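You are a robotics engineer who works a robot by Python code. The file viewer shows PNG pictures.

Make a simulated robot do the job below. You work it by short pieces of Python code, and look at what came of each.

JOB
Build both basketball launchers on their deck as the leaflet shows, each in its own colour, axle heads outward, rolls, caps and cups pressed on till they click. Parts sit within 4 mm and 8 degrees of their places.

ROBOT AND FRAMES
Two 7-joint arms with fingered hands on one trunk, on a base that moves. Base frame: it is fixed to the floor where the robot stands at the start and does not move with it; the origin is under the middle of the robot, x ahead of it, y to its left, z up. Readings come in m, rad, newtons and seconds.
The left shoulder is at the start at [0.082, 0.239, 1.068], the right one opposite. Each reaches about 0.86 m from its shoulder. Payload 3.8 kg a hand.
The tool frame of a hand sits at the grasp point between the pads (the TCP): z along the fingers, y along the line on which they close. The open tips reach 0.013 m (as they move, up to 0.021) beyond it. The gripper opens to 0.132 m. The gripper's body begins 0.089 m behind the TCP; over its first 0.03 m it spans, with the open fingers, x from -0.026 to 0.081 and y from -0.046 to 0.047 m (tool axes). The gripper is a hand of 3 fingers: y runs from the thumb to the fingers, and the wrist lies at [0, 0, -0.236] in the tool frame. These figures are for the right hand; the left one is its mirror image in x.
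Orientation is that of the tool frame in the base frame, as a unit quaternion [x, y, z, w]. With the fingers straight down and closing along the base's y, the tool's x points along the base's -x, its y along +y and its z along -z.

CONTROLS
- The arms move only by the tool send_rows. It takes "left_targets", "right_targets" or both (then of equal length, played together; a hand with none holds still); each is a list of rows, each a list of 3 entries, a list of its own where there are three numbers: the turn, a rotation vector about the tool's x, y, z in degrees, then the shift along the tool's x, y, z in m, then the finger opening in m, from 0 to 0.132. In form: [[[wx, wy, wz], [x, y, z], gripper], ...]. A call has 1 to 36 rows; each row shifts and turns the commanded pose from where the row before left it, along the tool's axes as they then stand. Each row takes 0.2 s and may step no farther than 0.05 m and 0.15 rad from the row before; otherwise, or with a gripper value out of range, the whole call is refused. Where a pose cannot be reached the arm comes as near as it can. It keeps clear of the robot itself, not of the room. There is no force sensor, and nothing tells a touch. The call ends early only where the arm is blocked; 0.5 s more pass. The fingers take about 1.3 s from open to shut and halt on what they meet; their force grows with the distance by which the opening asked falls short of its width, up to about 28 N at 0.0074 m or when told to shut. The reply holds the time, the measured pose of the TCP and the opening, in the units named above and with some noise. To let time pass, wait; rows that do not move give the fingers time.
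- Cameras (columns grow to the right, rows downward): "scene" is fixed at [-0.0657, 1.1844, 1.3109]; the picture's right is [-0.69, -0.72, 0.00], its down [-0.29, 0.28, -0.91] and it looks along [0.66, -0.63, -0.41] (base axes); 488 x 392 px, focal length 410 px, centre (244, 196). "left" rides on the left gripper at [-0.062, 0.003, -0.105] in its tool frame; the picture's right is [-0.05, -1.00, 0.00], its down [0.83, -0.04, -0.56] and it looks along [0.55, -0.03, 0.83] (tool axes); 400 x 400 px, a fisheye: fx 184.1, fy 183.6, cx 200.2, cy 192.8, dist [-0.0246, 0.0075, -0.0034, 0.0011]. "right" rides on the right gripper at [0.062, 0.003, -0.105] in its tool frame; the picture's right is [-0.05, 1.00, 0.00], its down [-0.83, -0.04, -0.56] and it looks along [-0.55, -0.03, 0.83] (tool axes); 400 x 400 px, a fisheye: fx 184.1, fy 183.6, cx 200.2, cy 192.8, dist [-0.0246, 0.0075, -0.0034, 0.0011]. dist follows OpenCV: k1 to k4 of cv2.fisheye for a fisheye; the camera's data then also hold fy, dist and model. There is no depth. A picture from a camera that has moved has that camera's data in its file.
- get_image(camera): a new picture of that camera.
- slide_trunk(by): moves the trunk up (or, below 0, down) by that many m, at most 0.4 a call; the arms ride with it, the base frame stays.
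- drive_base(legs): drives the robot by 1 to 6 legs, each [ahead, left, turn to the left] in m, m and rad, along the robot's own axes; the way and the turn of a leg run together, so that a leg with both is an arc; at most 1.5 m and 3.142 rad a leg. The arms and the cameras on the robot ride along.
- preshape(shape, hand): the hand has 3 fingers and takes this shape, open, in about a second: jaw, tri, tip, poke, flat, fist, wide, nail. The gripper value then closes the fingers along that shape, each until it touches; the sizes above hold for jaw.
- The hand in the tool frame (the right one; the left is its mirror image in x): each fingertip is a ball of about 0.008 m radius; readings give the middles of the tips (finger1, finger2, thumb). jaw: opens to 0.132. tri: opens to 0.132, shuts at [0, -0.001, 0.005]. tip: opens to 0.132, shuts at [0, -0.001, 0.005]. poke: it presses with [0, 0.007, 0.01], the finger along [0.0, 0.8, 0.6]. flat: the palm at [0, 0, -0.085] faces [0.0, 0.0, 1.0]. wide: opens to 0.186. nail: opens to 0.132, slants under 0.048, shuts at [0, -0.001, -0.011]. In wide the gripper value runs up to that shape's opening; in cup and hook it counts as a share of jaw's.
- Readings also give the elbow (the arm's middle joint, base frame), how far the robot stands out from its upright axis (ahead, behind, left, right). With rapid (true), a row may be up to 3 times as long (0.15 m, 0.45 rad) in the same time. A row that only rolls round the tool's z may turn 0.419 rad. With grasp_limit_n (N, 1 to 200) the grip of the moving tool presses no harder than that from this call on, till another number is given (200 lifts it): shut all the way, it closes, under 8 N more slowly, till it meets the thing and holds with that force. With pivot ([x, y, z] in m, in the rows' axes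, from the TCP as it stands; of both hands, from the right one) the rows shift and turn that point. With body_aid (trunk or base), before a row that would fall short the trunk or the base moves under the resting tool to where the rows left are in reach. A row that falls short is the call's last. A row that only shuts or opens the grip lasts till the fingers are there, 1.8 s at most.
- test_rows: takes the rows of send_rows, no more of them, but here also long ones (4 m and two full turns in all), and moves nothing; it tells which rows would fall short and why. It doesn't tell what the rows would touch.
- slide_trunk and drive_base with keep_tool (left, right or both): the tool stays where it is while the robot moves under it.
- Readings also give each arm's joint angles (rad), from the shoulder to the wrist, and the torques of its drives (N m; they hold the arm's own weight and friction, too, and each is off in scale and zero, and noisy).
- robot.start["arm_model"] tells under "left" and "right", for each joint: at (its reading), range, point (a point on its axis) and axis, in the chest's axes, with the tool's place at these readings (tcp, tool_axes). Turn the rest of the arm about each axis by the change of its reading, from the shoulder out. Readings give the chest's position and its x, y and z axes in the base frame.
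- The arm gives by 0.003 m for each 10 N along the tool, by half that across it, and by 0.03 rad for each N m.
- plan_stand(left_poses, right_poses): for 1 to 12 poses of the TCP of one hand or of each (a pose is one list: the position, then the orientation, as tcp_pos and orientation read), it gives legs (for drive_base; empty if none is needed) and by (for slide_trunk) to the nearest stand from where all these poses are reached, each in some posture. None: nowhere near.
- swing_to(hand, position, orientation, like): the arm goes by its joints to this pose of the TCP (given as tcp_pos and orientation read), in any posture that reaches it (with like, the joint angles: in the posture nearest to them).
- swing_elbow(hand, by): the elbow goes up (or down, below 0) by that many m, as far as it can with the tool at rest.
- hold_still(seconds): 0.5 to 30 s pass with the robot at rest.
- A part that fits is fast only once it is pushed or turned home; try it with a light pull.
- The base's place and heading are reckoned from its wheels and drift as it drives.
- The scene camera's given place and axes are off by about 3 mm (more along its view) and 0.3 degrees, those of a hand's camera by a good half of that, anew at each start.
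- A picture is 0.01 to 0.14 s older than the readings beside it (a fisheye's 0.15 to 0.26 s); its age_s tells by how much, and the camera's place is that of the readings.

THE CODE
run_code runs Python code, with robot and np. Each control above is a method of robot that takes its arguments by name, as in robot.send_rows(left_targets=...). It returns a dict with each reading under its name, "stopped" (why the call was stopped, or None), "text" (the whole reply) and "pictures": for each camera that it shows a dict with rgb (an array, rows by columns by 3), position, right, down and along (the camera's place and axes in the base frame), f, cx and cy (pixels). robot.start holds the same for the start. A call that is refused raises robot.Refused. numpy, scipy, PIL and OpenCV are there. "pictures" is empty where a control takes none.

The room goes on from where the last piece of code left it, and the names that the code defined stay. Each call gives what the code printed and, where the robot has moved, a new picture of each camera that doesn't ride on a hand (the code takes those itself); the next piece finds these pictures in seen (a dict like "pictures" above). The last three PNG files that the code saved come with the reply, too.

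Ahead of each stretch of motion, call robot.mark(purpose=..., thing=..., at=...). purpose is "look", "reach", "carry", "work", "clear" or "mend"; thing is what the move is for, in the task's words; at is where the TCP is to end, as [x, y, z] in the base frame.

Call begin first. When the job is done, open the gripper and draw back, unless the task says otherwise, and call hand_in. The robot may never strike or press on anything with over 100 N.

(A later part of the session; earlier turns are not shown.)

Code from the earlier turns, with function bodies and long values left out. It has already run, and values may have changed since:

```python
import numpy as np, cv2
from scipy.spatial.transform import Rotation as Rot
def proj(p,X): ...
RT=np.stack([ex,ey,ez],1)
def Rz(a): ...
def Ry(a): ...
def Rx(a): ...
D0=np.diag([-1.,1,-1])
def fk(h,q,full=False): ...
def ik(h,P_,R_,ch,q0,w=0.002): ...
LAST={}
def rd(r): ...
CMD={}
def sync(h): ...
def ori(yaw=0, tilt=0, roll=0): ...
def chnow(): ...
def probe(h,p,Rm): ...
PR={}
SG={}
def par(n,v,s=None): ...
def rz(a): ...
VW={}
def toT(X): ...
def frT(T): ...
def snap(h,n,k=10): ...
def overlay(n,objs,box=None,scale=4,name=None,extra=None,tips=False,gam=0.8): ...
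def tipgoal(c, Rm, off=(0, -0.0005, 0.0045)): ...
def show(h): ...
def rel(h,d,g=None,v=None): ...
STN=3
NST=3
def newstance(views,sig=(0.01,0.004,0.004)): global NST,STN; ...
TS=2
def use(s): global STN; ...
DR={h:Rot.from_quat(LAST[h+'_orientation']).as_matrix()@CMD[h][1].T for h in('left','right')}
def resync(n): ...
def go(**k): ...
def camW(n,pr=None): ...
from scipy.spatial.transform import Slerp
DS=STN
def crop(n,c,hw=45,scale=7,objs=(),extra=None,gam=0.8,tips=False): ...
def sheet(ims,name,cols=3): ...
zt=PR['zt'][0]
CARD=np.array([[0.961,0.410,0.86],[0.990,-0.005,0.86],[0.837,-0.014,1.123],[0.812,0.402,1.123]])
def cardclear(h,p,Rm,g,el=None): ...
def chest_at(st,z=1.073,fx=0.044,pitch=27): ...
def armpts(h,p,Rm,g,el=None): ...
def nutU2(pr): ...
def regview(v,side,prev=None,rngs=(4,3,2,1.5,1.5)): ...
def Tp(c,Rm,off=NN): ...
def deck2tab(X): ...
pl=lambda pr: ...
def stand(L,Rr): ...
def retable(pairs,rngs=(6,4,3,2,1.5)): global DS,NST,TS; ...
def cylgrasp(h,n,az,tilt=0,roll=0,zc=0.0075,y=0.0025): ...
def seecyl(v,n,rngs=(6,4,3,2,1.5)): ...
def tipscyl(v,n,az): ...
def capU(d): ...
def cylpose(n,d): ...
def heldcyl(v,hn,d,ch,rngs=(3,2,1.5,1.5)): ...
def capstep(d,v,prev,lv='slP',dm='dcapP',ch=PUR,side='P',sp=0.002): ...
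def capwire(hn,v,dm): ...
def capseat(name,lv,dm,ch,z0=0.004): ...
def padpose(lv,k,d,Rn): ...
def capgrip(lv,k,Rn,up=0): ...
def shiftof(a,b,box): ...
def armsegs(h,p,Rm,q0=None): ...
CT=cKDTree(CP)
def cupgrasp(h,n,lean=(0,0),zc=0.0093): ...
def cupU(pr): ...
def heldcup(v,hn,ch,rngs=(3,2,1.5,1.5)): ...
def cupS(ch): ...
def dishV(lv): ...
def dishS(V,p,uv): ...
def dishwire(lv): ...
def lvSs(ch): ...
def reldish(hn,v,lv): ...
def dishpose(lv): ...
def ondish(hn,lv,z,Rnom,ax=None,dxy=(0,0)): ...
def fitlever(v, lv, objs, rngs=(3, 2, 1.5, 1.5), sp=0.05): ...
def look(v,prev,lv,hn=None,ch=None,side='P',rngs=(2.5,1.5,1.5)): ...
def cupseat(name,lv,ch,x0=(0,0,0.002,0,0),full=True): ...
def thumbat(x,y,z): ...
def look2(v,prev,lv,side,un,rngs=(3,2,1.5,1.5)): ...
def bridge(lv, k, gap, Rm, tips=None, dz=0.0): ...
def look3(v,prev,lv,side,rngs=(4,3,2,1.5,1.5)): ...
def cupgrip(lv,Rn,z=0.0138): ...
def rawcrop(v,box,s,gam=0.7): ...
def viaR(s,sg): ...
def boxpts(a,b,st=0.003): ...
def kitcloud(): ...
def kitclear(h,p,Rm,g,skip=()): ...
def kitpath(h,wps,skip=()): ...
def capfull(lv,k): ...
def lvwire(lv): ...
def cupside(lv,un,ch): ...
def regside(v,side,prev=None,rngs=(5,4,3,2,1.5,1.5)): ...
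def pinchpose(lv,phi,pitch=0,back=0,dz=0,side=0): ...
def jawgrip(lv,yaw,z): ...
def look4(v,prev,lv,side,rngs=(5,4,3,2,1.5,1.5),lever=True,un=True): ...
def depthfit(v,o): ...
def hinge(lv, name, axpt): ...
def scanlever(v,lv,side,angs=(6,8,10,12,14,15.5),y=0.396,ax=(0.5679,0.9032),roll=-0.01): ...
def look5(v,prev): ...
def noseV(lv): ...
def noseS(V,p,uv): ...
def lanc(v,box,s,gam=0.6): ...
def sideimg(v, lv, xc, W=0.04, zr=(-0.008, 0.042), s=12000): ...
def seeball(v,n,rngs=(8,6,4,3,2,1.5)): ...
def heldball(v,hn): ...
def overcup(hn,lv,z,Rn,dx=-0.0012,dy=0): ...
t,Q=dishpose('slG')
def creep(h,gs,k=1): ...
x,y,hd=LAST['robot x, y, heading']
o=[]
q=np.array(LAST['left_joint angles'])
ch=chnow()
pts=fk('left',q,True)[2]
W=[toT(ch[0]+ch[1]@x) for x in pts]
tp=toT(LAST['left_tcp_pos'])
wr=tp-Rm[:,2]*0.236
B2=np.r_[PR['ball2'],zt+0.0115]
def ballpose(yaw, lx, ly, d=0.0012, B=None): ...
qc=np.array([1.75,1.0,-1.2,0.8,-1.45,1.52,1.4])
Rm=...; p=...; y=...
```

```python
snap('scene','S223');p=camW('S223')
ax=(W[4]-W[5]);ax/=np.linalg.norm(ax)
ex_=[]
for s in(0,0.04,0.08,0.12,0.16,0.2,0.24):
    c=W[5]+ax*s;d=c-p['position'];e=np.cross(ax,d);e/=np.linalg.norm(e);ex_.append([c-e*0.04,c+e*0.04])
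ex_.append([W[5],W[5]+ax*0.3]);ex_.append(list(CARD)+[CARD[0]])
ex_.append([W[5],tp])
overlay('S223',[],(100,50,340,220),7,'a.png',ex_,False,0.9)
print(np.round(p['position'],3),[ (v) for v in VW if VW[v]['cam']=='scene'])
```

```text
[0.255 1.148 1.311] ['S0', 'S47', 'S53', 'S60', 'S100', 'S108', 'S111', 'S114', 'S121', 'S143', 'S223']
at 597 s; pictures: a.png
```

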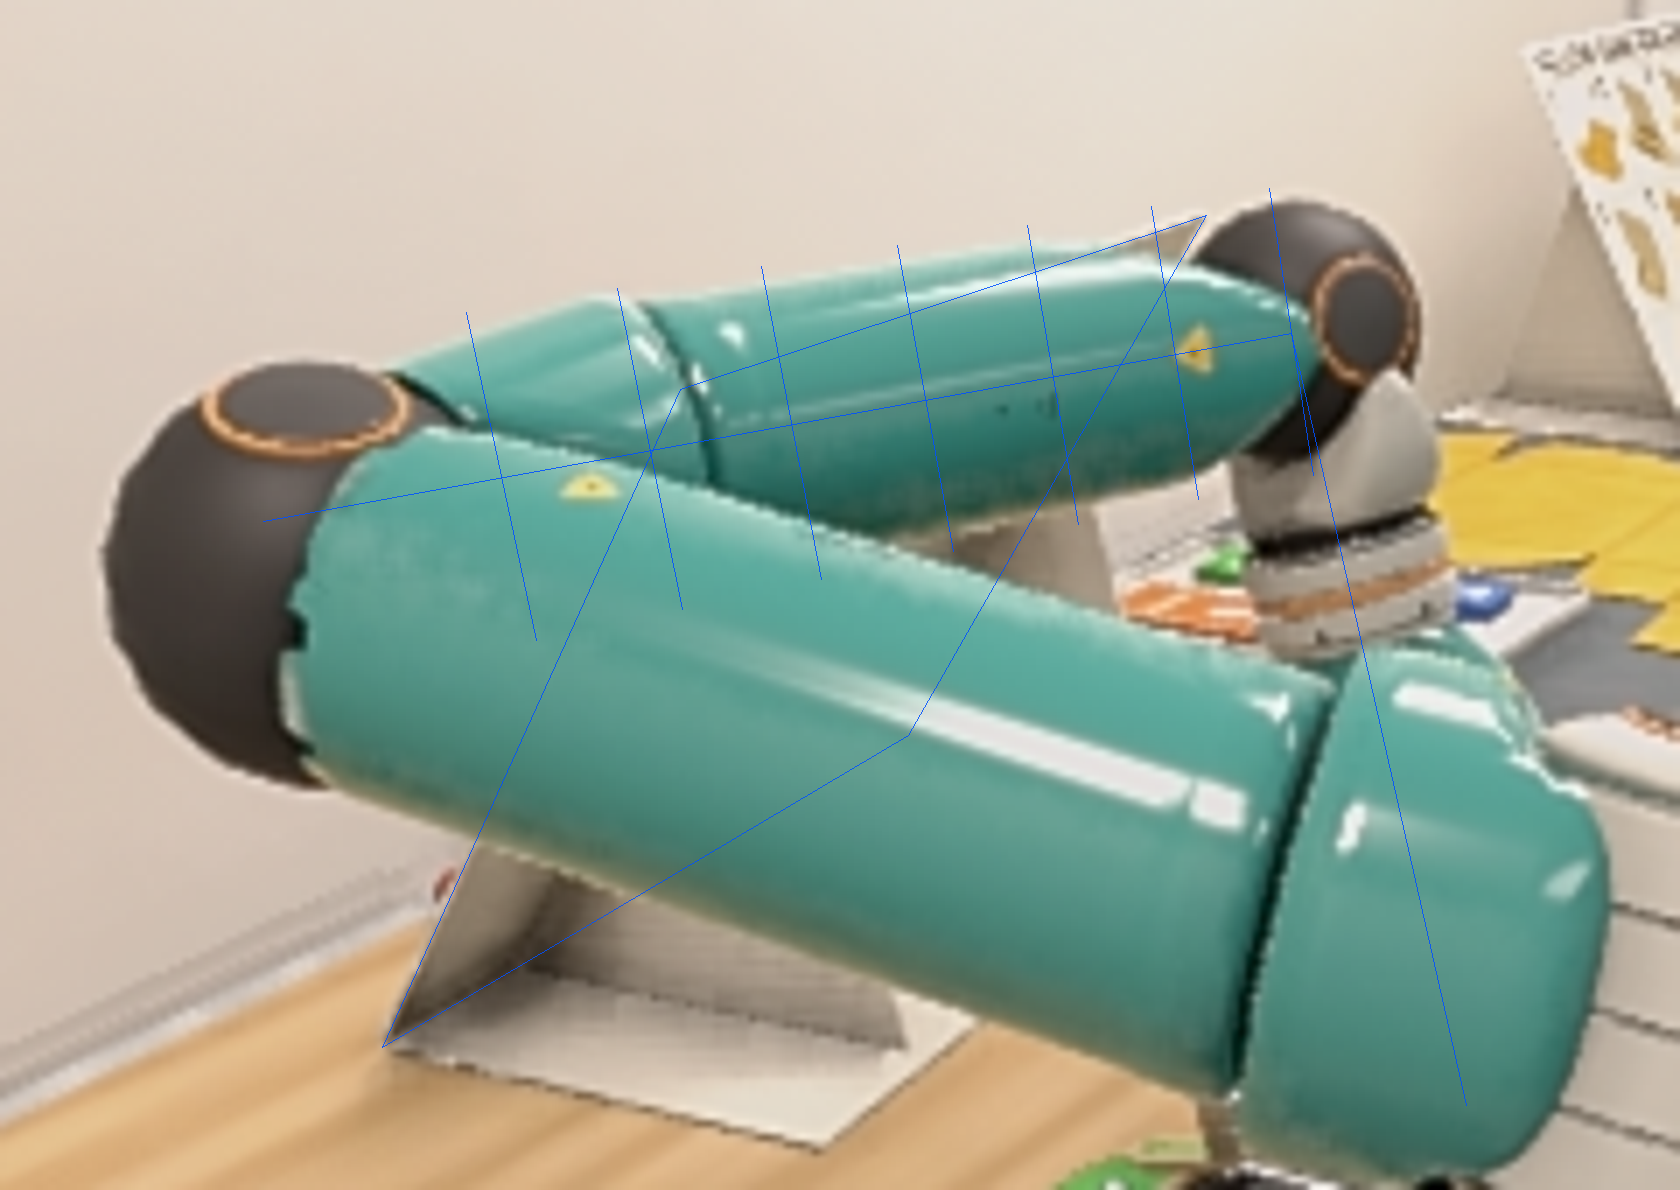

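```python
def armclear(p,Rm,g,qq,chs):
    pts=fk('left',qq,True)[2];Wq=np.array([toT(chs[0]+chs[1]@x) for x in pts]);a=Wq[4]-Wq[5];a/=np.linalg.norm(a)
    F=Wq[5]+np.linspace(0,0.27,19)[:,None]*a;U=Wq[2]+np.linspace(0,1,10)[:,None]*(Wq[3]-Wq[2])
    P,r=armpts('left',p,Rm,g)
    dh=(CT.query(P)[0]-r).min();df=min((CT.query(F)[0]-0.040).min(),CT.query(Wq[3])[0]-0.055,(CT.query(U)[0]-0.052).min())
    return dh*1000,df*1000,Wq[3]
def chain(chs,poses,q0,start,g=0.03,n=6):
    p0,R0_=start;qq=q0;out=[]
    for p1,R1 in poses:
        sl_=Slerp([0,1],Rot.from_matrix(np.array([R0_,R1])));b=[999,999];er=0
        for s in np.linspace(0,1,n+1)[1:]:
            p=p0+(p1-p0)*s;Rm=sl_(s).as_matrix();qq,e,a,el=ik('left',p,Rm,chs,qq,w=0.002);dh,df,el=armclear(p,Rm,g,qq,chs);b=[min(b[0],dh),min(b[1],df)];er=max(er,e+np.radians(a)*0.2)
        out.append((round(b[0]),round(b[1]),round(er,4),round(qq[3],2),np.round(el,2).tolist()));p0,R0_=p1,R1
    return out,qq
use(DS);pP,RP=overcup('hb','slP',0.03,ori(90));use(TS)
P1=(frT([0.85,0.54,0.96]),ori(70))
for st in((0.2077,0.4659,-50),(0.2077,0.4659,-55),(0.2077,0.4659,-60),(0.2077,0.43,-50),(0.2077,0.43,-55)):
    chs=chest_at(st);q1=ik('left',*P1,chs,np.array([1.8,1.3,-1.2,1.6,-1.35,1.55,1.2]),w=0.002)[0]
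    print(st)
    for yaw,lx,ly in((90,0,10),(90,4,10),(45,6,7),(0,10,4),(60,4,9)):
        pb_,Rb_=ballpose(yaw,lx,ly)
        o,qq=chain(chs,[(frT([1.0,0.45,0.93]),Rb_),(pb_+[0,0,0.04],Rb_),(pb_,Rb_)],q1,P1,n=3)
        print('   ',yaw,lx,ly,o[-1],'path',min(x[0] for x in o),min(x[1] for x in o))
    o,qq=chain(chs,[(frT([0.66,0.42,0.99]),RP),(pP,RP)],q1,P1);print('    to P',o)
```

```text
(0.2077, 0.4659, -50)
    90 0 10 (7, 7, np.float64(0.0), np.float64(0.46), [0.76, 0.48, 1.09]) path 7 7
    90 4 10 (5, 22, np.float64(0.0), np.float64(0.7), [0.77, 0.51, 1.1]) path 5 22
    45 6 7 (8, 15, np.float64(0.0), np.float64(0.74), [0.77, 0.51, 1.1]) path 8 15
    0 10 4 (32, 10, np.float64(0.0), np.float64(0.87), [0.77, 0.52, 1.1]) path 32 10
    60 4 9 (5, 17, np.float64(0.0), np.float64(0.68), [0.77, 0.5, 1.1]) path 5 17
    to P [(37, 70, np.float64(0.0), np.float64(2.18), [0.71, 0.71, 1.18]), (85, 23, np.float64(0.0), np.float64(1.94), [0.75, 0.44, 1.14])]
(0.2077, 0.4659, -55)
    90 0 10 (7, 24, np.float64(0.0), np.float64(0.68), [0.77, 0.5, 1.11]) path 7 24
    90 4 10 (5, 32, np.float64(0.0), np.float64(0.85), [0.77, 0.52, 1.11]) path 5 32
    45 6 7 (8, 24, np.float64(0.0), np.float64(0.88), [0.77, 0.51, 1.11]) path 8 24
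    0 10 4 (32, 18, np.float64(0.0), np.float64(1.0), [0.77, 0.52, 1.12]) path 32 18
    60 4 9 (5, 28, np.float64(0.0), np.float64(0.83), [0.77, 0.51, 1.11]) path 5 28
    to P [(37, 70, np.float64(0.0), np.float64(2.23), [0.7, 0.71, 1.18]), (85, 11, np.float64(0.0), np.float64(2.03), [0.76, 0.44, 1.14])]
(0.2077, 0.4659, -60)
    90 0 10 (7, 31, np.float64(0.0), np.float64(0.81), [0.78, 0.5, 1.12]) path 7 31
    90 4 10 (5, 36, np.float64(0.0), np.float64(0.95), [0.78, 0.52, 1.13]) path 5 36
    45 6 7 (8, 29, np.float64(0.0), np.float64(0.98), [0.78, 0.51, 1.13]) path 8 29
    0 10 4 (32, 23, np.float64(0.0), np.float64(1.09), [0.78, 0.52, 1.13]) path 32 23
    60 4 9 (5, 33, np.float64(0.0), np.float64(0.94), [0.78, 0.51, 1.13]) path 5 33
    to P [(37, 70, np.float64(0.0), np.float64(2.27), [0.68, 0.71, 1.19]), (85, 1, np.float64(0.0), np.float64(2.11), [0.77, 0.43, 1.14])]
(0.2077, 0.43, -50)
    90 0 10 (7, 17, np.float64(0.0), np.float64(0.66), [0.77, 0.49, 1.1]) path 7 17
    90 4 10 (5, 26, np.float64(0.0), np.float64(0.84), [0.77, 0.51, 1.11]) path 5 26
    45 6 7 (8, 18, np.float64(0.0), np.float64(0.88), [0.77, 0.51, 1.11]) path 8 18
    0 10 4 (32, 13, np.float64(0.0), np.float64(1.0), [0.77, 0.52, 1.11]) path 32 13
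    60 4 9 (5, 22, np.float64(0.0), np.float64(0.82), [0.77, 0.51, 1.11]) path 5 22
    to P [(37, 70, np.float64(0.0), np.float64(2.23), [0.68, 0.71, 1.18]), (85, 14, np.float64(0.0), np.float64(2.07), [0.75, 0.44, 1.14])]
(0.2077, 0.43, -55)
    90 0 10 (7, 27, np.float64(0.0), np.float64(0.8), [0.77, 0.5, 1.12]) path 7 27
    90 4 10 (5, 32, np.float64(0.0), np.float64(0.95), [0.77, 0.51, 1.12]) path 5 32
    45 6 7 (8, 25, np.float64(0.0), np.float64(0.99), [0.77, 0.51, 1.13]) path 8 25
    0 10 4 (32, 19, np.float64(0.0), np.float64(1.1), [0.77, 0.52, 1.13]) path 32 19
    60 4 9 (5, 28, np.float64(0.0), np.float64(0.94), [0.77, 0.51, 1.12]) path 5 28
    to P [(37, 70, np.float64(0.0), np.float64(2.27), [0.67, 0.71, 1.19]), (85, 3, np.float64(0.0), np.float64(2.15), [0.76, 0.43, 1.14])]
at 597 s; pictures: none, as the robot has not moved
```

```python
use(DS);pP0=tipgoal(dishpose('slP')[0]+dishpose('slP')[1]@[0,0,0.03],ori(0),[0,0,-0.0114]);RP0=ori(0);use(TS)
for th in(-55,-59,-63):
    chs=chest_at((0.2077,0.4659,th))
    for q3 in(-1.0,-1.2,-1.45):
        P1=(frT([0.85,0.54,0.96]),ori(20))
        q1=ik('left',*P1,chs,np.array([1.8,1.3,q3,1.6,-1.35,1.55,0.0]),w=0.002)[0];row=[]
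        for yaw,lean in((-15,10.5),(-30,10.5),(-45,10.5)):
            lx,ly=lean*np.cos(np.radians(yaw)),-lean*np.sin(np.radians(yaw));pb_,Rb_=ballpose(yaw,lx,ly)
            o,qq=chain(chs,[(frT([1.0,0.45,0.93]),Rb_),(pb_+[0,0,0.04],Rb_),(pb_,Rb_)],q1,P1,n=2)
            row.append((yaw,min(x[0] for x in o),min(x[1] for x in o),float(o[-1][3]),o[-1][4][2]))
        o,qq=chain(chs,[(frT([0.66,0.42,0.99]),RP0),(pP0,RP0)],q1,P1,n=4)
        print(th,q3,np.round(q1,2),row,'P',[(x[0],x[1],x[4]) for x in o])
```

```text
-55 -1.0 [ 1.79  2.36 -1.36  1.87 -1.2   1.55 -0.31] [(-15, 29, 15, 1.0, 1.11), (-30, 21, 20, 1.01, 1.11), (-45, 13, 26, 1.0, 1.12)] P [(50, 88, [0.69, 0.71, 1.19]), (105, 19, [0.74, 0.4, 1.15])]
-55 -1.2 [ 1.84  2.35 -1.4   1.87 -1.22  1.57 -0.3 ] [(-15, 29, 15, 1.0, 1.12), (-30, 21, 21, 1.01, 1.12), (-45, 13, 26, 1.0, 1.12)] P [(50, 88, [0.7, 0.71, 1.18]), (105, 22, [0.74, 0.4, 1.15])]
-55 -1.45 [ 1.92  2.35 -1.44  1.87 -1.24  1.6  -0.29] [(-15, 29, 16, 1.0, 1.12), (-30, 21, 21, 1.01, 1.12), (-45, 13, 26, 1.0, 1.12)] P [(50, 88, [0.7, 0.71, 1.18]), (105, 27, [0.74, 0.4, 1.16])]
-59 -1.0 [ 1.82  2.47 -1.43  1.88 -1.2   1.55 -0.34] [(-15, 29, 19, 1.07, 1.12), (-30, 21, 24, 1.08, 1.13), (-45, 13, 29, 1.07, 1.13)] P [(50, 88, [0.68, 0.72, 1.19]), (105, 12, [0.75, 0.39, 1.15])]
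-59 -1.2 [ 1.86  2.46 -1.45  1.89 -1.22  1.58 -0.34] [(-15, 29, 19, 1.08, 1.13), (-30, 21, 24, 1.08, 1.13), (-45, 13, 29, 1.07, 1.13)] P [(50, 88, [0.68, 0.72, 1.18]), (105, 14, [0.75, 0.39, 1.15])]
-59 -1.45 [ 1.92  2.46 -1.47  1.89 -1.24  1.6  -0.33] [(-15, 29, 19, 1.08, 1.13), (-30, 21, 25, 1.08, 1.13), (-45, 13, 29, 1.07, 1.13)] P [(50, 88, [0.69, 0.71, 1.18]), (105, 18, [0.75, 0.4, 1.16])]
-63 -1.0 [ 2.02  2.57 -1.53  1.89 -1.3   1.67 -0.35] [(-15, 29, 22, 1.14, 1.14), (-30, 21, 27, 1.14, 1.15), (-45, 13, 31, 1.13, 1.15)] P [(50, 88, [0.7, 0.7, 1.13]), (105, 44, [0.75, 0.4, 1.2])]
-63 -1.2 [ 2.03  2.57 -1.53  1.89 -1.3   1.68 -0.35] [(-15, 29, 22, 1.14, 1.14), (-30, 21, 27, 1.14, 1.15), (-45, 13, 31, 1.13, 1.15)] P [(50, 88, [0.7, 0.7, 1.13]), (105, 44, [0.75, 0.4, 1.2])]
-63 -1.45 [ 2.04  2.57 -1.54  1.89 -1.3   1.68 -0.34] [(-15, 29, 22, 1.14, 1.14), (-30, 21, 27, 1.14, 1.15), (-45, 13, 31, 1.13, 1.15)] P [(50, 88, [0.7, 0.7, 1.13]), (105, 44, [0.75, 0.4, 1.2])]
at 597 s; pictures: none, as the robot has not moved
```

```python
use(DS);t,Q=dishpose('slG');w1=rel('left',Q@[0,0,0.026],g=0.032,v=0.012);use(TS)
Pw=frT([0.87,0.535,0.955]);Rw=ori(5)
sl=Slerp([0,1],Rot.from_matrix(np.array([CMD['left'][1],Rw])))
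WL=[w1,(frT([0.60,0.44,0.99]),sl(0.2).as_matrix(),None),(frT([0.74,0.53,0.975]),sl(0.65).as_matrix(),None),(Pw,Rw,0.034)]
print(chain(chnow(),[(w[0],w[1] if w[1] is not None else CMD['left'][1]) for w in WL],np.array(LAST['left_joint angles']),tuple(CMD['left'][:2]))[0])
use(DS);kitpath('left',WL);use(TS)
if go(left=WL,test=True):
    robot.mark(purpose='reach',thing='second ball',at=ballpose(-28,8.8,4.7)[0].tolist())
    go(left=WL,rest=2)
    snap('left','L224');overlay('L224',['tab','ball2'],None,3,'a.png',[list(CARD)+[CARD[0]]],False,0.9)
```

```text
[(168, 147, np.float64(0.0), np.float64(2.27), [0.71, 0.68, 1.15]), (133, 142, np.float64(0.0), np.float64(2.15), [0.7, 0.72, 1.16]), (83, 106, np.float64(0.0), np.float64(1.94), [0.67, 0.79, 1.15]), (56, 101, np.float64(0.0), np.float64(1.52), [0.69, 0.76, 1.13])]
left [0.535 0.396 0.957] [(5.1, 'slGcup'), (15.7, 'slGcap'), (16.7, 'slG')]
left [0.597 0.435 0.99 ] [(26.5, 'slGcap'), (32.8, 'slGcup'), (46.6, 'slG')]
left [0.735 0.529 0.975] [(66.9, 'slGcap'), (69.2, 'Go'), (86.6, 'hG')]
left [0.865 0.537 0.955] [(122.0, 'table'), (156.5, 'deck'), (157.8, 'Go')]
18 rows: ['every row is in reach']
left t 600.7 at [870.7 535.  957.2] err [0.7 0.  2.2] rot [ 0.46 -0.04  0.49] grip 0.0328 
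    q [1.756, 1.491, -0.99, 1.504, -1.447, 1.791, -0.483] tq [12.76, 6.29, 6.36, -0.54, -0.03, -0.11, 0.06] 
    tips [[-11.7, 24.9, -10.8], [12.2, 25.0, -10.9], [-0.1, -25.6, -12.0]]
at 601 s; pictures: scene, a.png
```

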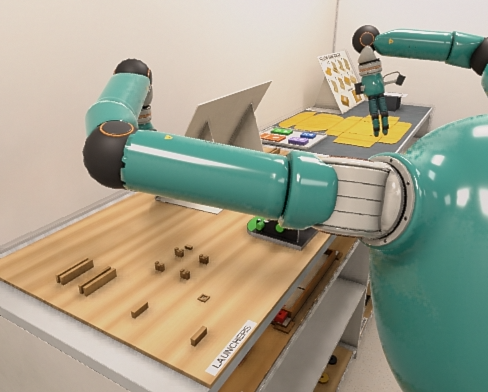

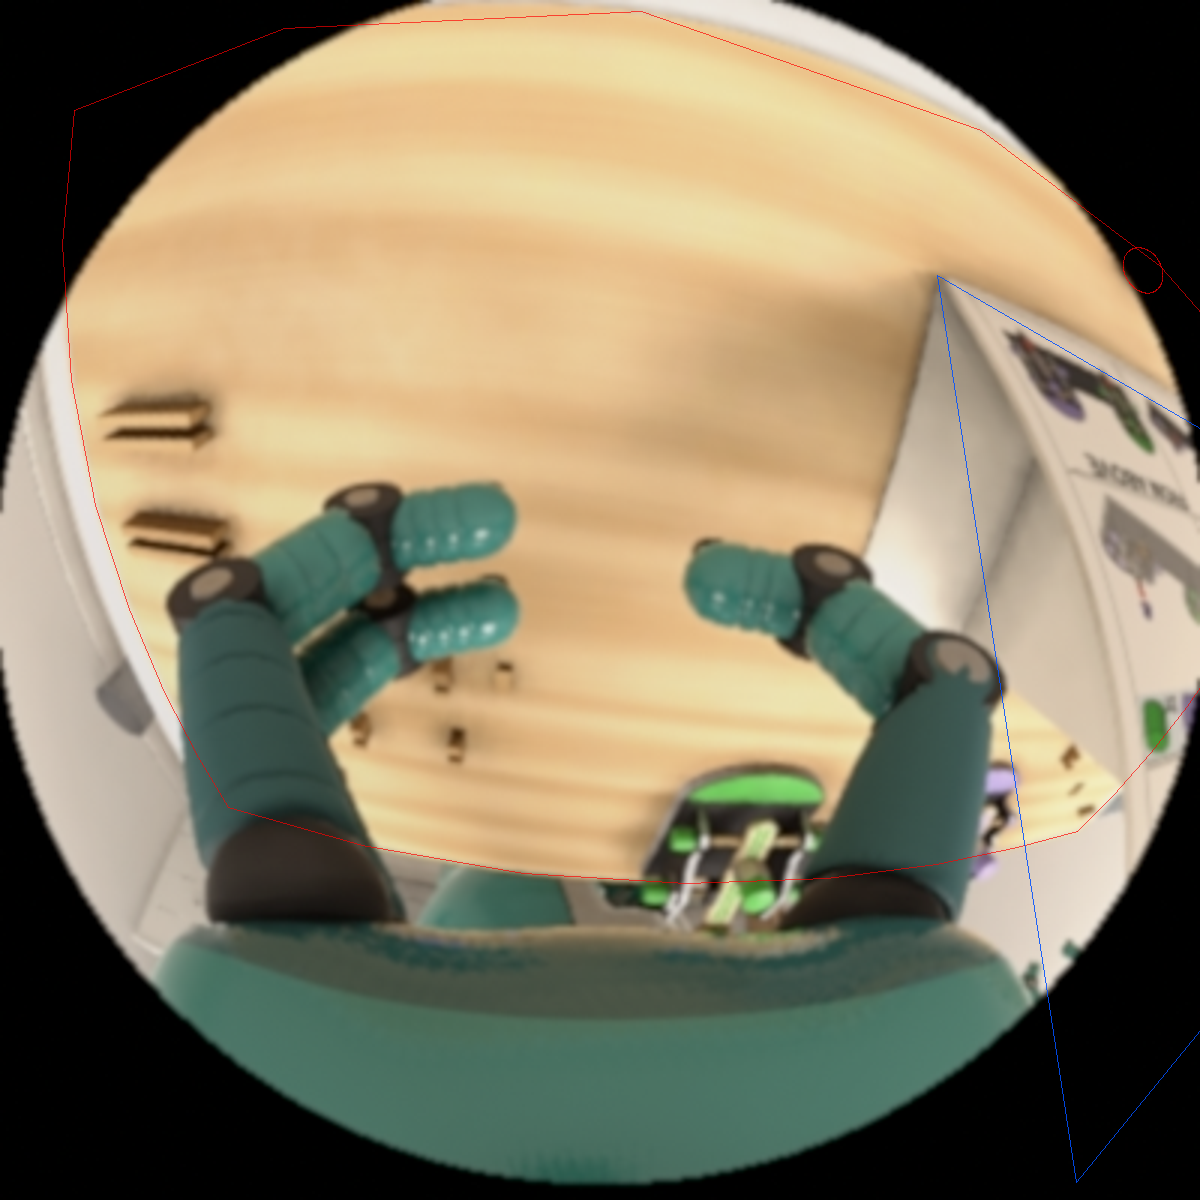

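```python
r=rd(robot.drive_base(legs=[[0,0,-0.466]],keep_tool='left'));print(r['stopped'],r['text'].split('chest axes')[-1][:400])
gl=CMD['left'][2];sync('left');sync('right');CMD['left'][2]=gl
for h in('left','right'): DR[h]=np.eye(3);show(h)
x,y,hd=LAST['robot x, y, heading'];print(np.r_[toT([x,y,0])[:2],np.degrees(hd-PR['st%d'%TS][0])],np.round(toT(LAST['left_elbow']),3))
snap('left','L225')
def cardedge():
    def V(pr): return np.vstack([CARD,CARD.mean(0)])
    return V
sheet([overlay(v,['tab'],None,2,None,[np.linspace(CARD[0],CARD[3],20),np.linspace(CARD[0],CARD[1],20)],False,0.9) for v in('L224','L225')],'a.png',2)
```

```text
None : [[0.6682, -0.5937, -0.4484], [0.6642, 0.7475, 0.0], [0.3352, -0.2979, 0.8938]]
left t 604.9 at [872.2 525.7 958.5] err [0. 0. 0.] rot [0. 0. 0.] grip 0.0328 
    q [1.496, 2.375, -1.258, 1.784, -1.098, 1.417, -0.674] tq [1.14, 6.84, 5.57, -2.99, 0.02, 0.05, -0.04] 
    tips [[-11.7, 24.9, -10.8], [12.2, 25.0, -10.9], [-0.1, -25.6, -12.0]]
right t 604.9 at [ 253.5  -74.7 1019.9] err [0. 0. 0.] rot [0. 0. 0.] grip 0.0349 
    q [2.363, 1.243, -1.581, 1.588, -1.066, 1.89, 1.494] tq [14.36, 1.05, 5.04, -1.81, 0.21, 0.14, -0.11] 
    tips [[11.5, 26.2, 5.8], [-11.9, 26.6, 4.6], [0.4, -28.3, 5.5]]
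[  0.2071   0.4591 -57.6166] [0.649 0.721 1.226]
at 605 s; pictures: scene, a.png
```

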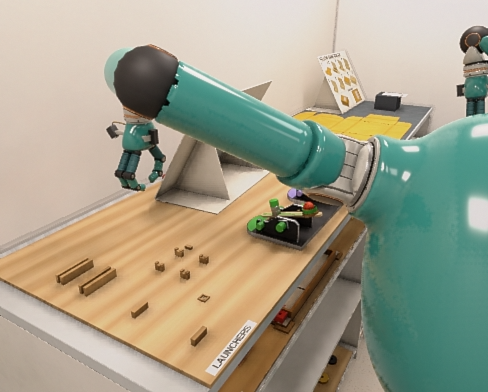

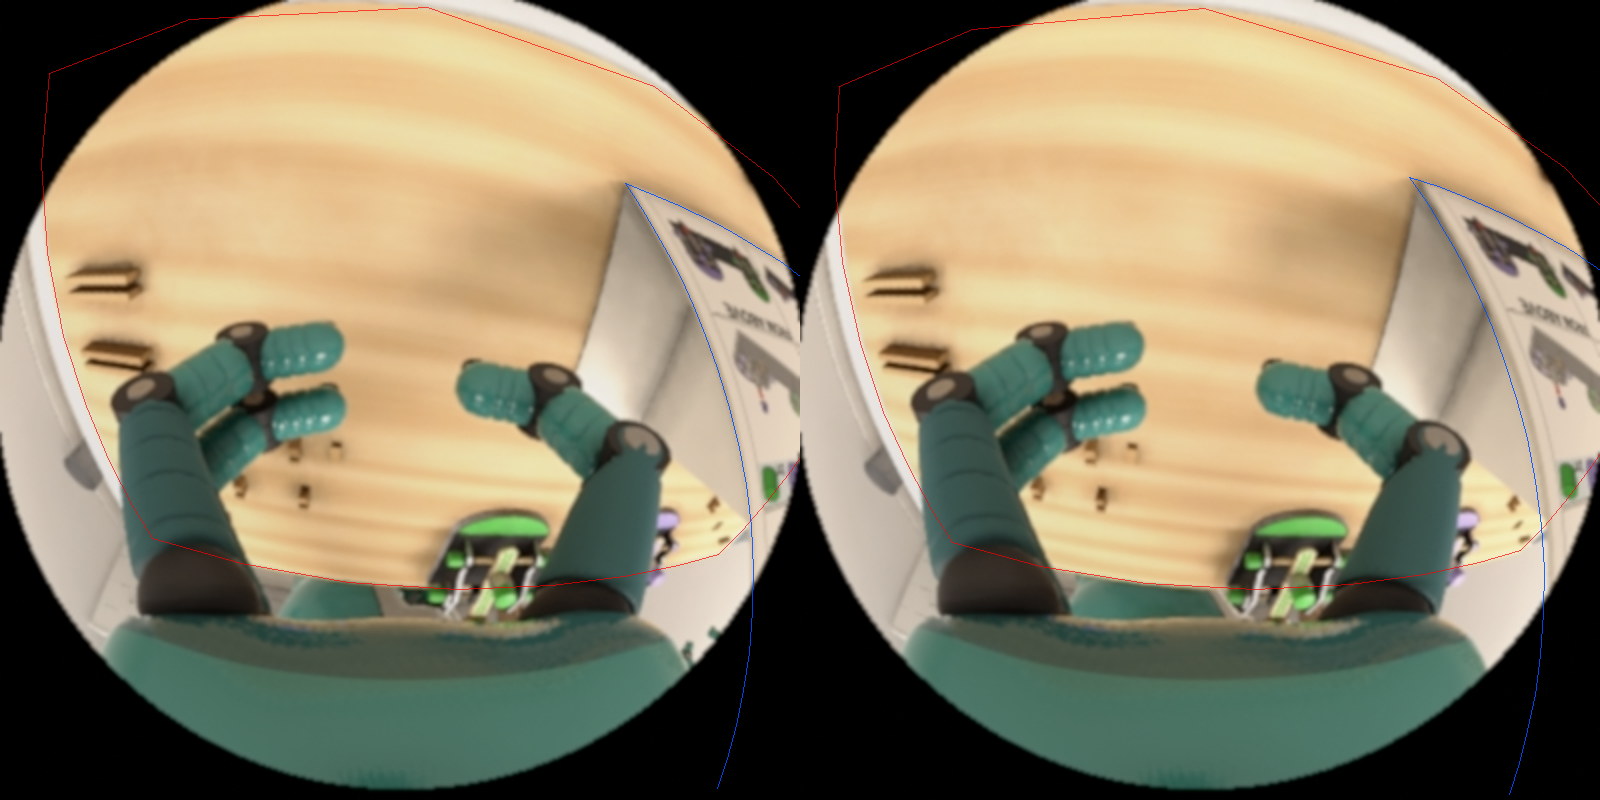

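```python
from scipy.optimize import minimize
t0=PR['st%d'%TS].copy();d0=PR['st%d'%DS].copy();TS0,DS0=TS,DS
use(TS);newstance(['L225'],sig=(0.02,0.01,0.01));TS=STN
Xg=boxpts([0.56,0.42,zt],[1.03,0.92,zt],0.004);Xg=np.unique(Xg,axis=0)
pa=camW('L224');ua=proj(pa,Xg);mk=cv2.dilate(VW['L224']['mask'].astype(np.uint8),np.ones((13,13),np.uint8))
ok=(np.linalg.norm(ua-[200,193],axis=1)<180);ui=np.clip(np.round(ua).astype(int),0,399);ok&=mk[ui[:,1],ui[:,0]]==0
Xg=Xg[ok];ua=ua[ok]
def hp(v):
    g=cv2.cvtColor(VW[v]['p']['rgb'],cv2.COLOR_RGB2GRAY).astype(np.float32);return cv2.GaussianBlur(g,(0,0),0.8)-cv2.GaussianBlur(g,(0,0),5)
A_,B_=hp('L224'),hp('L225');smp=lambda I,u:cv2.remap(I,u[:,0].astype(np.float32)[None],u[:,1].astype(np.float32)[None],cv2.INTER_LINEAR)[0]
a_=smp(A_,ua);k='st%d'%TS
def cost(x):
    PR[k]=t0+x*[0.01,0.005,0.005];use(TS);return np.mean(np.abs(smp(B_,proj(camW('L225'),Xg))-a_))
best=min((minimize(cost,np.array(x0,float),method='Nelder-Mead',options=dict(initial_simplex=np.array(x0)+np.vstack([np.zeros(3),np.eye(3)*0.6]),xatol=1e-3,fatol=1e-4)) for x0 in([0,0,0],[1,1,1],[-1,1,-1],[1,-1,0],[0,0,-1.5])),key=lambda s:s.fun)
print(best.x,best.fun,cost(np.zeros(3)));cost(best.x);t1=PR[k].copy();SG[k][0][:]=t1
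M=rz(t0[0]).T@rz(d0[0]);o_=(np.r_[t1[1:],0]-np.r_[t0[1:],0])@M+np.r_[d0[1:],0]
NST+=1;DS=NST;par('st%d'%DS,[t1[0]-t0[0]+d0[0],o_[0],o_[1]],(0.003,0.002,0.002));use(TS);print(TS,t0,t1,DS,PR['st%d'%DS]);show('left')
x,y,hd=LAST['robot x, y, heading'];print(np.r_[toT([x,y,0])[:2],np.degrees(hd-PR['st%d'%TS][0])])
sheet([overlay(v,['tab'],None,2,None,[np.linspace(CARD[0],CARD[3],20),np.linspace(CARD[0],CARD[1],20)],False,0.9) for v in('L224','L225')],'a.png',2)
q=np.array(LAST['left_joint angles'])
for yaw,lean in((-20,10),(-30,10),(-35,10)):
    lx,ly=lean*np.cos(np.radians(yaw)),-lean*np.sin(np.radians(yaw));pb_,Rb_=ballpose(yaw,lx,ly)
    print(yaw,chain(chnow(),[(frT([1.0,0.47,0.94]),Rb_),(pb_+RT@[0,0.02,0.055],Rb_),(pb_+[0,0,0.025],Rb_),(pb_,Rb_)],q,tuple(CMD['left'][:2]),n=4)[0],probe('left',pb_,Rb_))
```

```text
[-1.2868  1.3308 -1.1448] 1.3730571269989014 3.451483
12 [ 0.2806  0.0021 -0.0108] [ 0.2677  0.0088 -0.0165] 13 [ 0.2435  0.017  -0.0354]
left t 604.9 at [871.9 531.2 958.5] err [0. 0. 0.] rot [0. 0. 0.] grip 0.0328 
    q [1.496, 2.375, -1.258, 1.784, -1.098, 1.417, -0.674] tq [1.14, 6.84, 5.57, -2.99, 0.02, 0.05, -0.04] 
    tips [[-11.7, 24.9, -10.8], [12.2, 25.0, -10.9], [-0.1, -25.6, -12.0]]
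[  0.2077   0.456  -56.8793]
-20 [(38, 111, np.float64(0.0), np.float64(1.37), [0.72, 0.66, 1.18]), (55, 39, np.float64(0.0), np.float64(1.05), [0.77, 0.54, 1.13]), (39, 21, np.float64(0.0), np.float64(1.02), [0.77, 0.52, 1.11]), (26, 15, np.float64(0.0), np.float64(1.03), [0.78, 0.52, 1.1])] every row is in reach
-30 [(36, 112, np.float64(0.0), np.float64(1.36), [0.72, 0.66, 1.18]), (49, 43, np.float64(0.0), np.float64(1.05), [0.77, 0.54, 1.13]), (33, 25, np.float64(0.0), np.float64(1.02), [0.77, 0.52, 1.11]), (21, 19, np.float64(0.0), np.float64(1.03), [0.78, 0.53, 1.11])] every row is in reach
-35 [(35, 113, np.float64(0.0), np.float64(1.35), [0.72, 0.66, 1.18]), (46, 45, np.float64(0.0), np.float64(1.05), [0.77, 0.54, 1.13]), (30, 27, np.float64(0.0), np.float64(1.02), [0.77, 0.53, 1.12]), (18, 21, np.float64(0.0), np.float64(1.03), [0.78, 0.53, 1.11])] every row is in reach
at 605 s; pictures: scene, a.png
```

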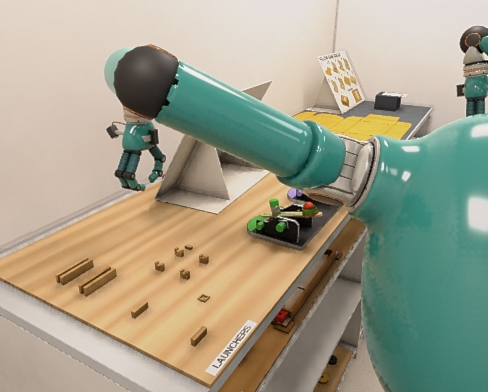

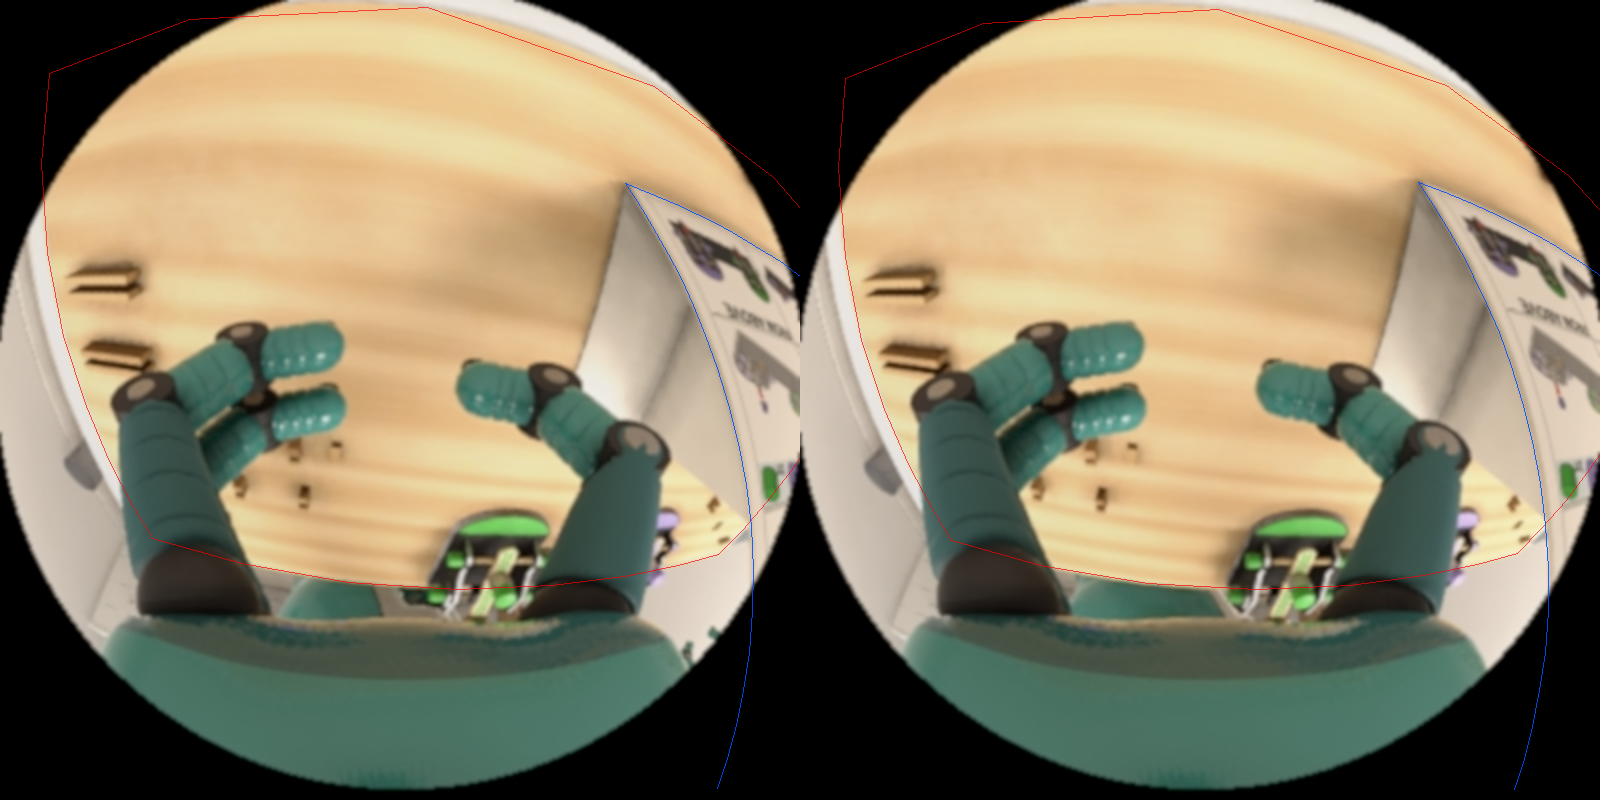

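```python
print(STN,TS,DS)
yaw=-32
pb,Rb=ballpose(yaw,10*np.cos(np.radians(yaw)),-10*np.sin(np.radians(yaw)))
print(toT(pb))
poses=[(frT([1.0,0.47,0.94]),Rb),(pb+RT@np.array([0,0.02,0.055]),Rb),(pb+np.array([0,0,0.025]),Rb),(pb,Rb)]
q=np.array(LAST['left_joint_angles']) if 'left_joint_angles' in LAST else None
print(LAST.keys())
```

```text
12 12 13
[1.021  0.2942 0.8587]
dict_keys(['stopped', 't', 'left_tcp_pos', 'left_orientation', 'left_grip_width', 'left_shape', 'left_fingertips', 'left_joint angles', 'left_joint torques', 'left_elbow', 'right_tcp_pos', 'right_orientation', 'right_grip_width', 'right_shape', 'right_fingertips', 'right_joint angles', 'right_joint torques', 'right_elbow', 'trunk travel left (down, up)', 'robot x, y, heading', 'stands out', 'chest position', 'chest axes', 'stopped in leg 1', "left joints allow a turn about the tool's z of", "right joints allow a turn about the tool's z of"])
at 605 s; pictures: none, as the robot has not moved
```

```python
q=np.array(LAST['left_joint angles'])
out,qq=chain(chnow(),poses,q,(CMD['left'][0],CMD['left'][1]))
for o in out: print(o)
Rm=Rot.from_quat(LAST['left_orientation']).as_matrix();tp=np.array(LAST['left_tcp_pos'])
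tl=(np.array(LAST['left_fingertips'])-tp)@Rm
print(np.round(tl*1000,1))
print(np.round((np.array([toT(pb+Rb@t) for t in tl])-B2)*1000,1))
```

```text
(35, 112, np.float64(0.0), np.float64(1.36), [0.72, 0.66, 1.18])
(48, 43, np.float64(0.0), np.float64(1.05), [0.77, 0.54, 1.13])
(32, 26, np.float64(0.0), np.float64(1.02), [0.77, 0.53, 1.11])
(20, 19, np.float64(0.0), np.float64(1.03), [0.78, 0.53, 1.11])
[[ 915.7 -443.4  963.6]
 [ 893.3 -451.7  963.8]
 [ 922.5 -494.8  964.6]]
[[ -847.2    18.4 -1127.6]
 [ -832.7    -0.3 -1124. ]
 [ -879.5   -22.  -1130.6]]
at 605 s; pictures: none, as the robot has not moved
```

```python
print(LAST['left_fingertips'])
robot.mark(purpose='reach',thing='second ball',at=[float(x) for x in pb])
W=[(poses[0][0],Rb,0.034),(poses[1][0],Rb,0.034),(poses[2][0],Rb,0.034,0.02)]
if go(left=W,test=True):
    go(left=W)
    snap('left','L226');seeball('L226','ball2')
```

```text
[[-0.0117, 0.0249, -0.0108], [0.0122, 0.025, -0.0109], [-0.0001, -0.0256, -0.012]]
15 rows: ['every row is in reach']
left t 608.0 at [1022.5  294.6  882.6] err [ 1.5  0.4 -1.1] rot [ 0.11 -0.    0.14] grip 0.0329 
    q [1.616, 1.517, -1.143, 1.005, -1.518, 1.412, -1.23] tq [11.86, 8.82, 5.31, -0.81, 0.06, -0.26, 0.0] 
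    tips [[-11.7, 24.9, -10.8], [12.2, 25.0, -10.9], [-0.1, -25.6, -12.0]]
L226 ball2:38/0.28 | dv [0. 0. 0. 0. 0. 0.]
ball2 [1.022  0.2966] tips [[20.6, 13.9, 23.2], [0.6, 26.3, 19.2], [-15.6, -23.2, 21.5]]
at 608 s; pictures: scene, b.png
```

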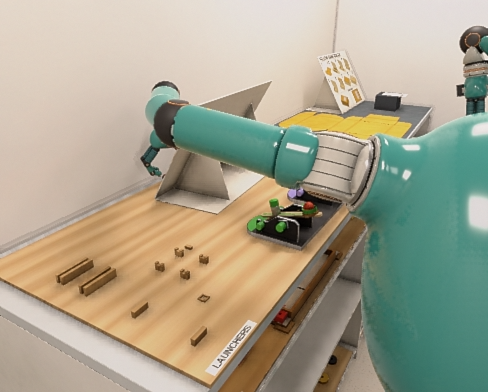

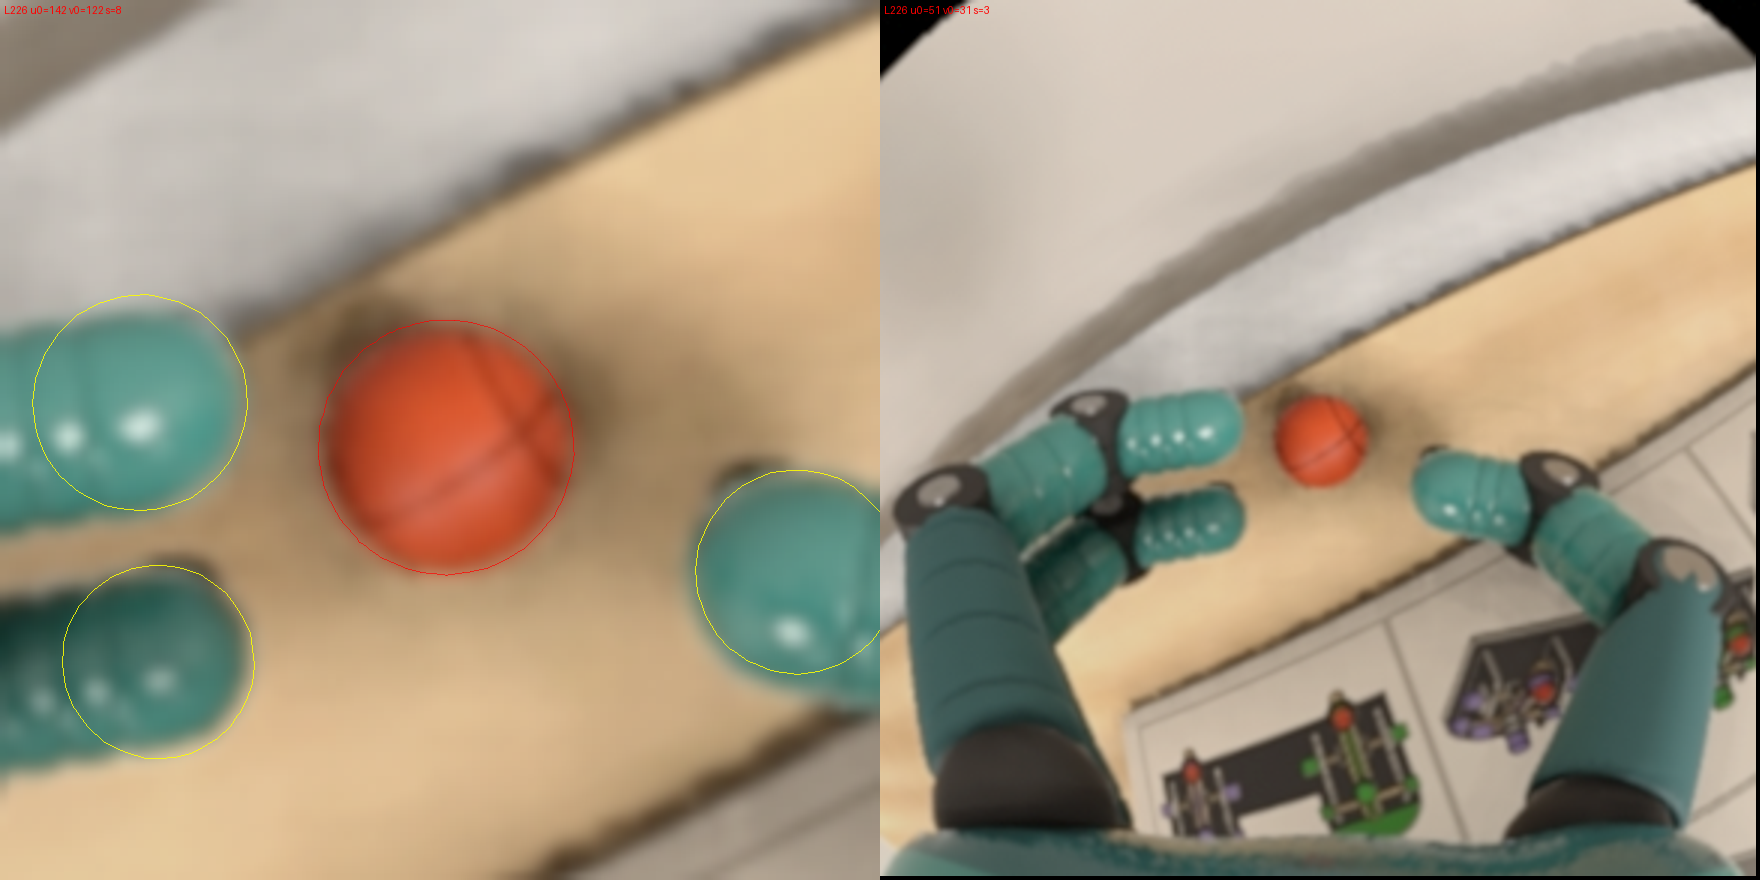

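```python
print([k for k in VW if k[0]=='L' and int(''.join(c for c in k if c.isdigit()) or 0)>=212])
print(PR['rball'],PR['ball1'],PR['ball2'])
def ballblob(v,c):
    p=camW(v);u,w_=proj(p,c);rgb=VW[v]['p']['rgb'].astype(float)
    red=(rgb[...,0]-1.0*rgb[...,1])/(rgb.sum(2)+1)
    yy,xx=np.mgrid[:rgb.shape[0],:rgb.shape[1]];d=np.hypot(xx+0.0-u,yy+0.0-w_)
    dist=np.linalg.norm(c-p['position']);rp=184*np.arcsin(0.0115/dist)
    fg=np.median(red[d<rp*0.8]);bg=np.median(red[(d>rp*1.25)&(d<rp*1.6)])
    m=(red>(fg+bg)/2)&(d<rp*1.4);print(v,'dist',round(dist,4),'rp',round(rp,2),'blob r',round(np.sqrt(m.sum()/np.pi),2),'c',np.round([xx[m].mean()-u,yy[m].mean()-w_],2),round(fg,2),round(bg,2))
ballblob('L226',np.r_[PR['ball2'],zt+0.0115])
for k in VW:
    if k[0]=='L' and 216<=int(''.join(c for c in k if c.isdigit()) or 0)<=222:
        try: ballblob(k,np.r_[PR['ball1'],zt+0.0115])
        except Exception as e: print(k,e)
```

```text
['L215', 'L216', 'L217', 'L218', 'L219', 'L220', 'L221', 'L222', 'L224', 'L225', 'L226']
[0.0115] [0.808  0.5208] [1.022  0.2966]
L226 dist 0.1321 rp 16.04 blob r 15.35 c [0.25 0.08] 0.45 0.09
L216 dist 0.1122 rp 18.89 blob r 18.46 c [-0.26 -0.74] 0.47 0.09
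L217 dist 0.1111 rp 19.09 blob r 18.53 c [ 2.03 -0.06] 0.47 0.05
numpy/_core/fromnumeric.py:3860: RuntimeWarning: Mean of empty slice.
  return _methods._mean(a, axis=axis, dtype=dtype,
numpy/_core/_methods.py:144: RuntimeWarning: invalid value encountered in scalar divide
  ret = ret.dtype.type(ret / rcount)
code350:9: RuntimeWarning: Mean of empty slice.
  m=(red>(fg+bg)/2)&(d<rp*1.4);print(v,'dist',round(dist,4),'rp',round(rp,2),'blob r',round(np.sqrt(m.sum()/np.pi),2),'c',np.round([xx[m].mean()-u,yy[m].mean()-w_],2),round(fg,2),round(bg,2))
L218 dist 0.3094 rp 6.84 blob r 0.0 c [nan nan] nan nan
L219 dist 0.3064 rp 6.91 blob r 0.0 c [nan nan] nan nan
L220 dist 0.3063 rp 6.91 blob r 0.0 c [nan nan] nan nan
L221 dist 0.3063 rp 6.91 blob r 0.0 c [nan nan] nan nan
L222 dist 0.3065 rp 6.9 blob r 0.0 c [nan nan] nan nan
at 608 s; pictures: none, as the robot has not moved
```

```python
Bc=np.array([1.0215,0.2966,zt+0.0115])
pb,Rb=ballpose(yaw,10*np.cos(np.radians(yaw)),-10*np.sin(np.radians(yaw)),d=0.0008,B=Bc)
resync('L226')
print(np.round(toT(CMD['left'][0]),4),np.round(toT(pb),4))
robot.mark(purpose='reach',thing='second ball',at=[float(x) for x in pb])
go(left=[(pb,Rb,0.031,0.008)],rest=3)
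snap('left','L227');seeball('L227','ball2');ballblob('L227',np.r_[PR['ball2'],zt+0.0115])
```

```text
resync left [1021.6  294.4  881.3] d [ 0.5  0.2 -2.4] [0.04 0.   0.03]
[1.0216 0.2944 0.8813] [1.0226 0.2944 0.8591]
left t 609.7 at [1022.6  294.3  860.1] err [-0.  -0.1  1. ] rot [ 0.11 -0.    0.14] grip 0.0323 
    q [1.573, 1.508, -1.147, 1.016, -1.511, 1.365, -1.222] tq [12.23, 8.53, 5.3, -1.24, -0.01, -0.18, -0.03] 
    tips [[-12.3, 24.4, -11.5], [12.6, 23.7, -10.8], [-0.1, -24.1, -12.2]]
L227 ball2:29/0.19 | dv [0. 0. 0. 0. 0. 0.]
ball2 [1.0225 0.2961] tips [[20.8, 13.2, 2.4], [-0.3, 25.4, -2.6], [-14.7, -21.9, 0.1]]
L227 dist 0.1118 rp 18.96 blob r 18.61 c [0.02 0.2 ] 0.45 0.08
at 610 s; pictures: scene, b.png
```

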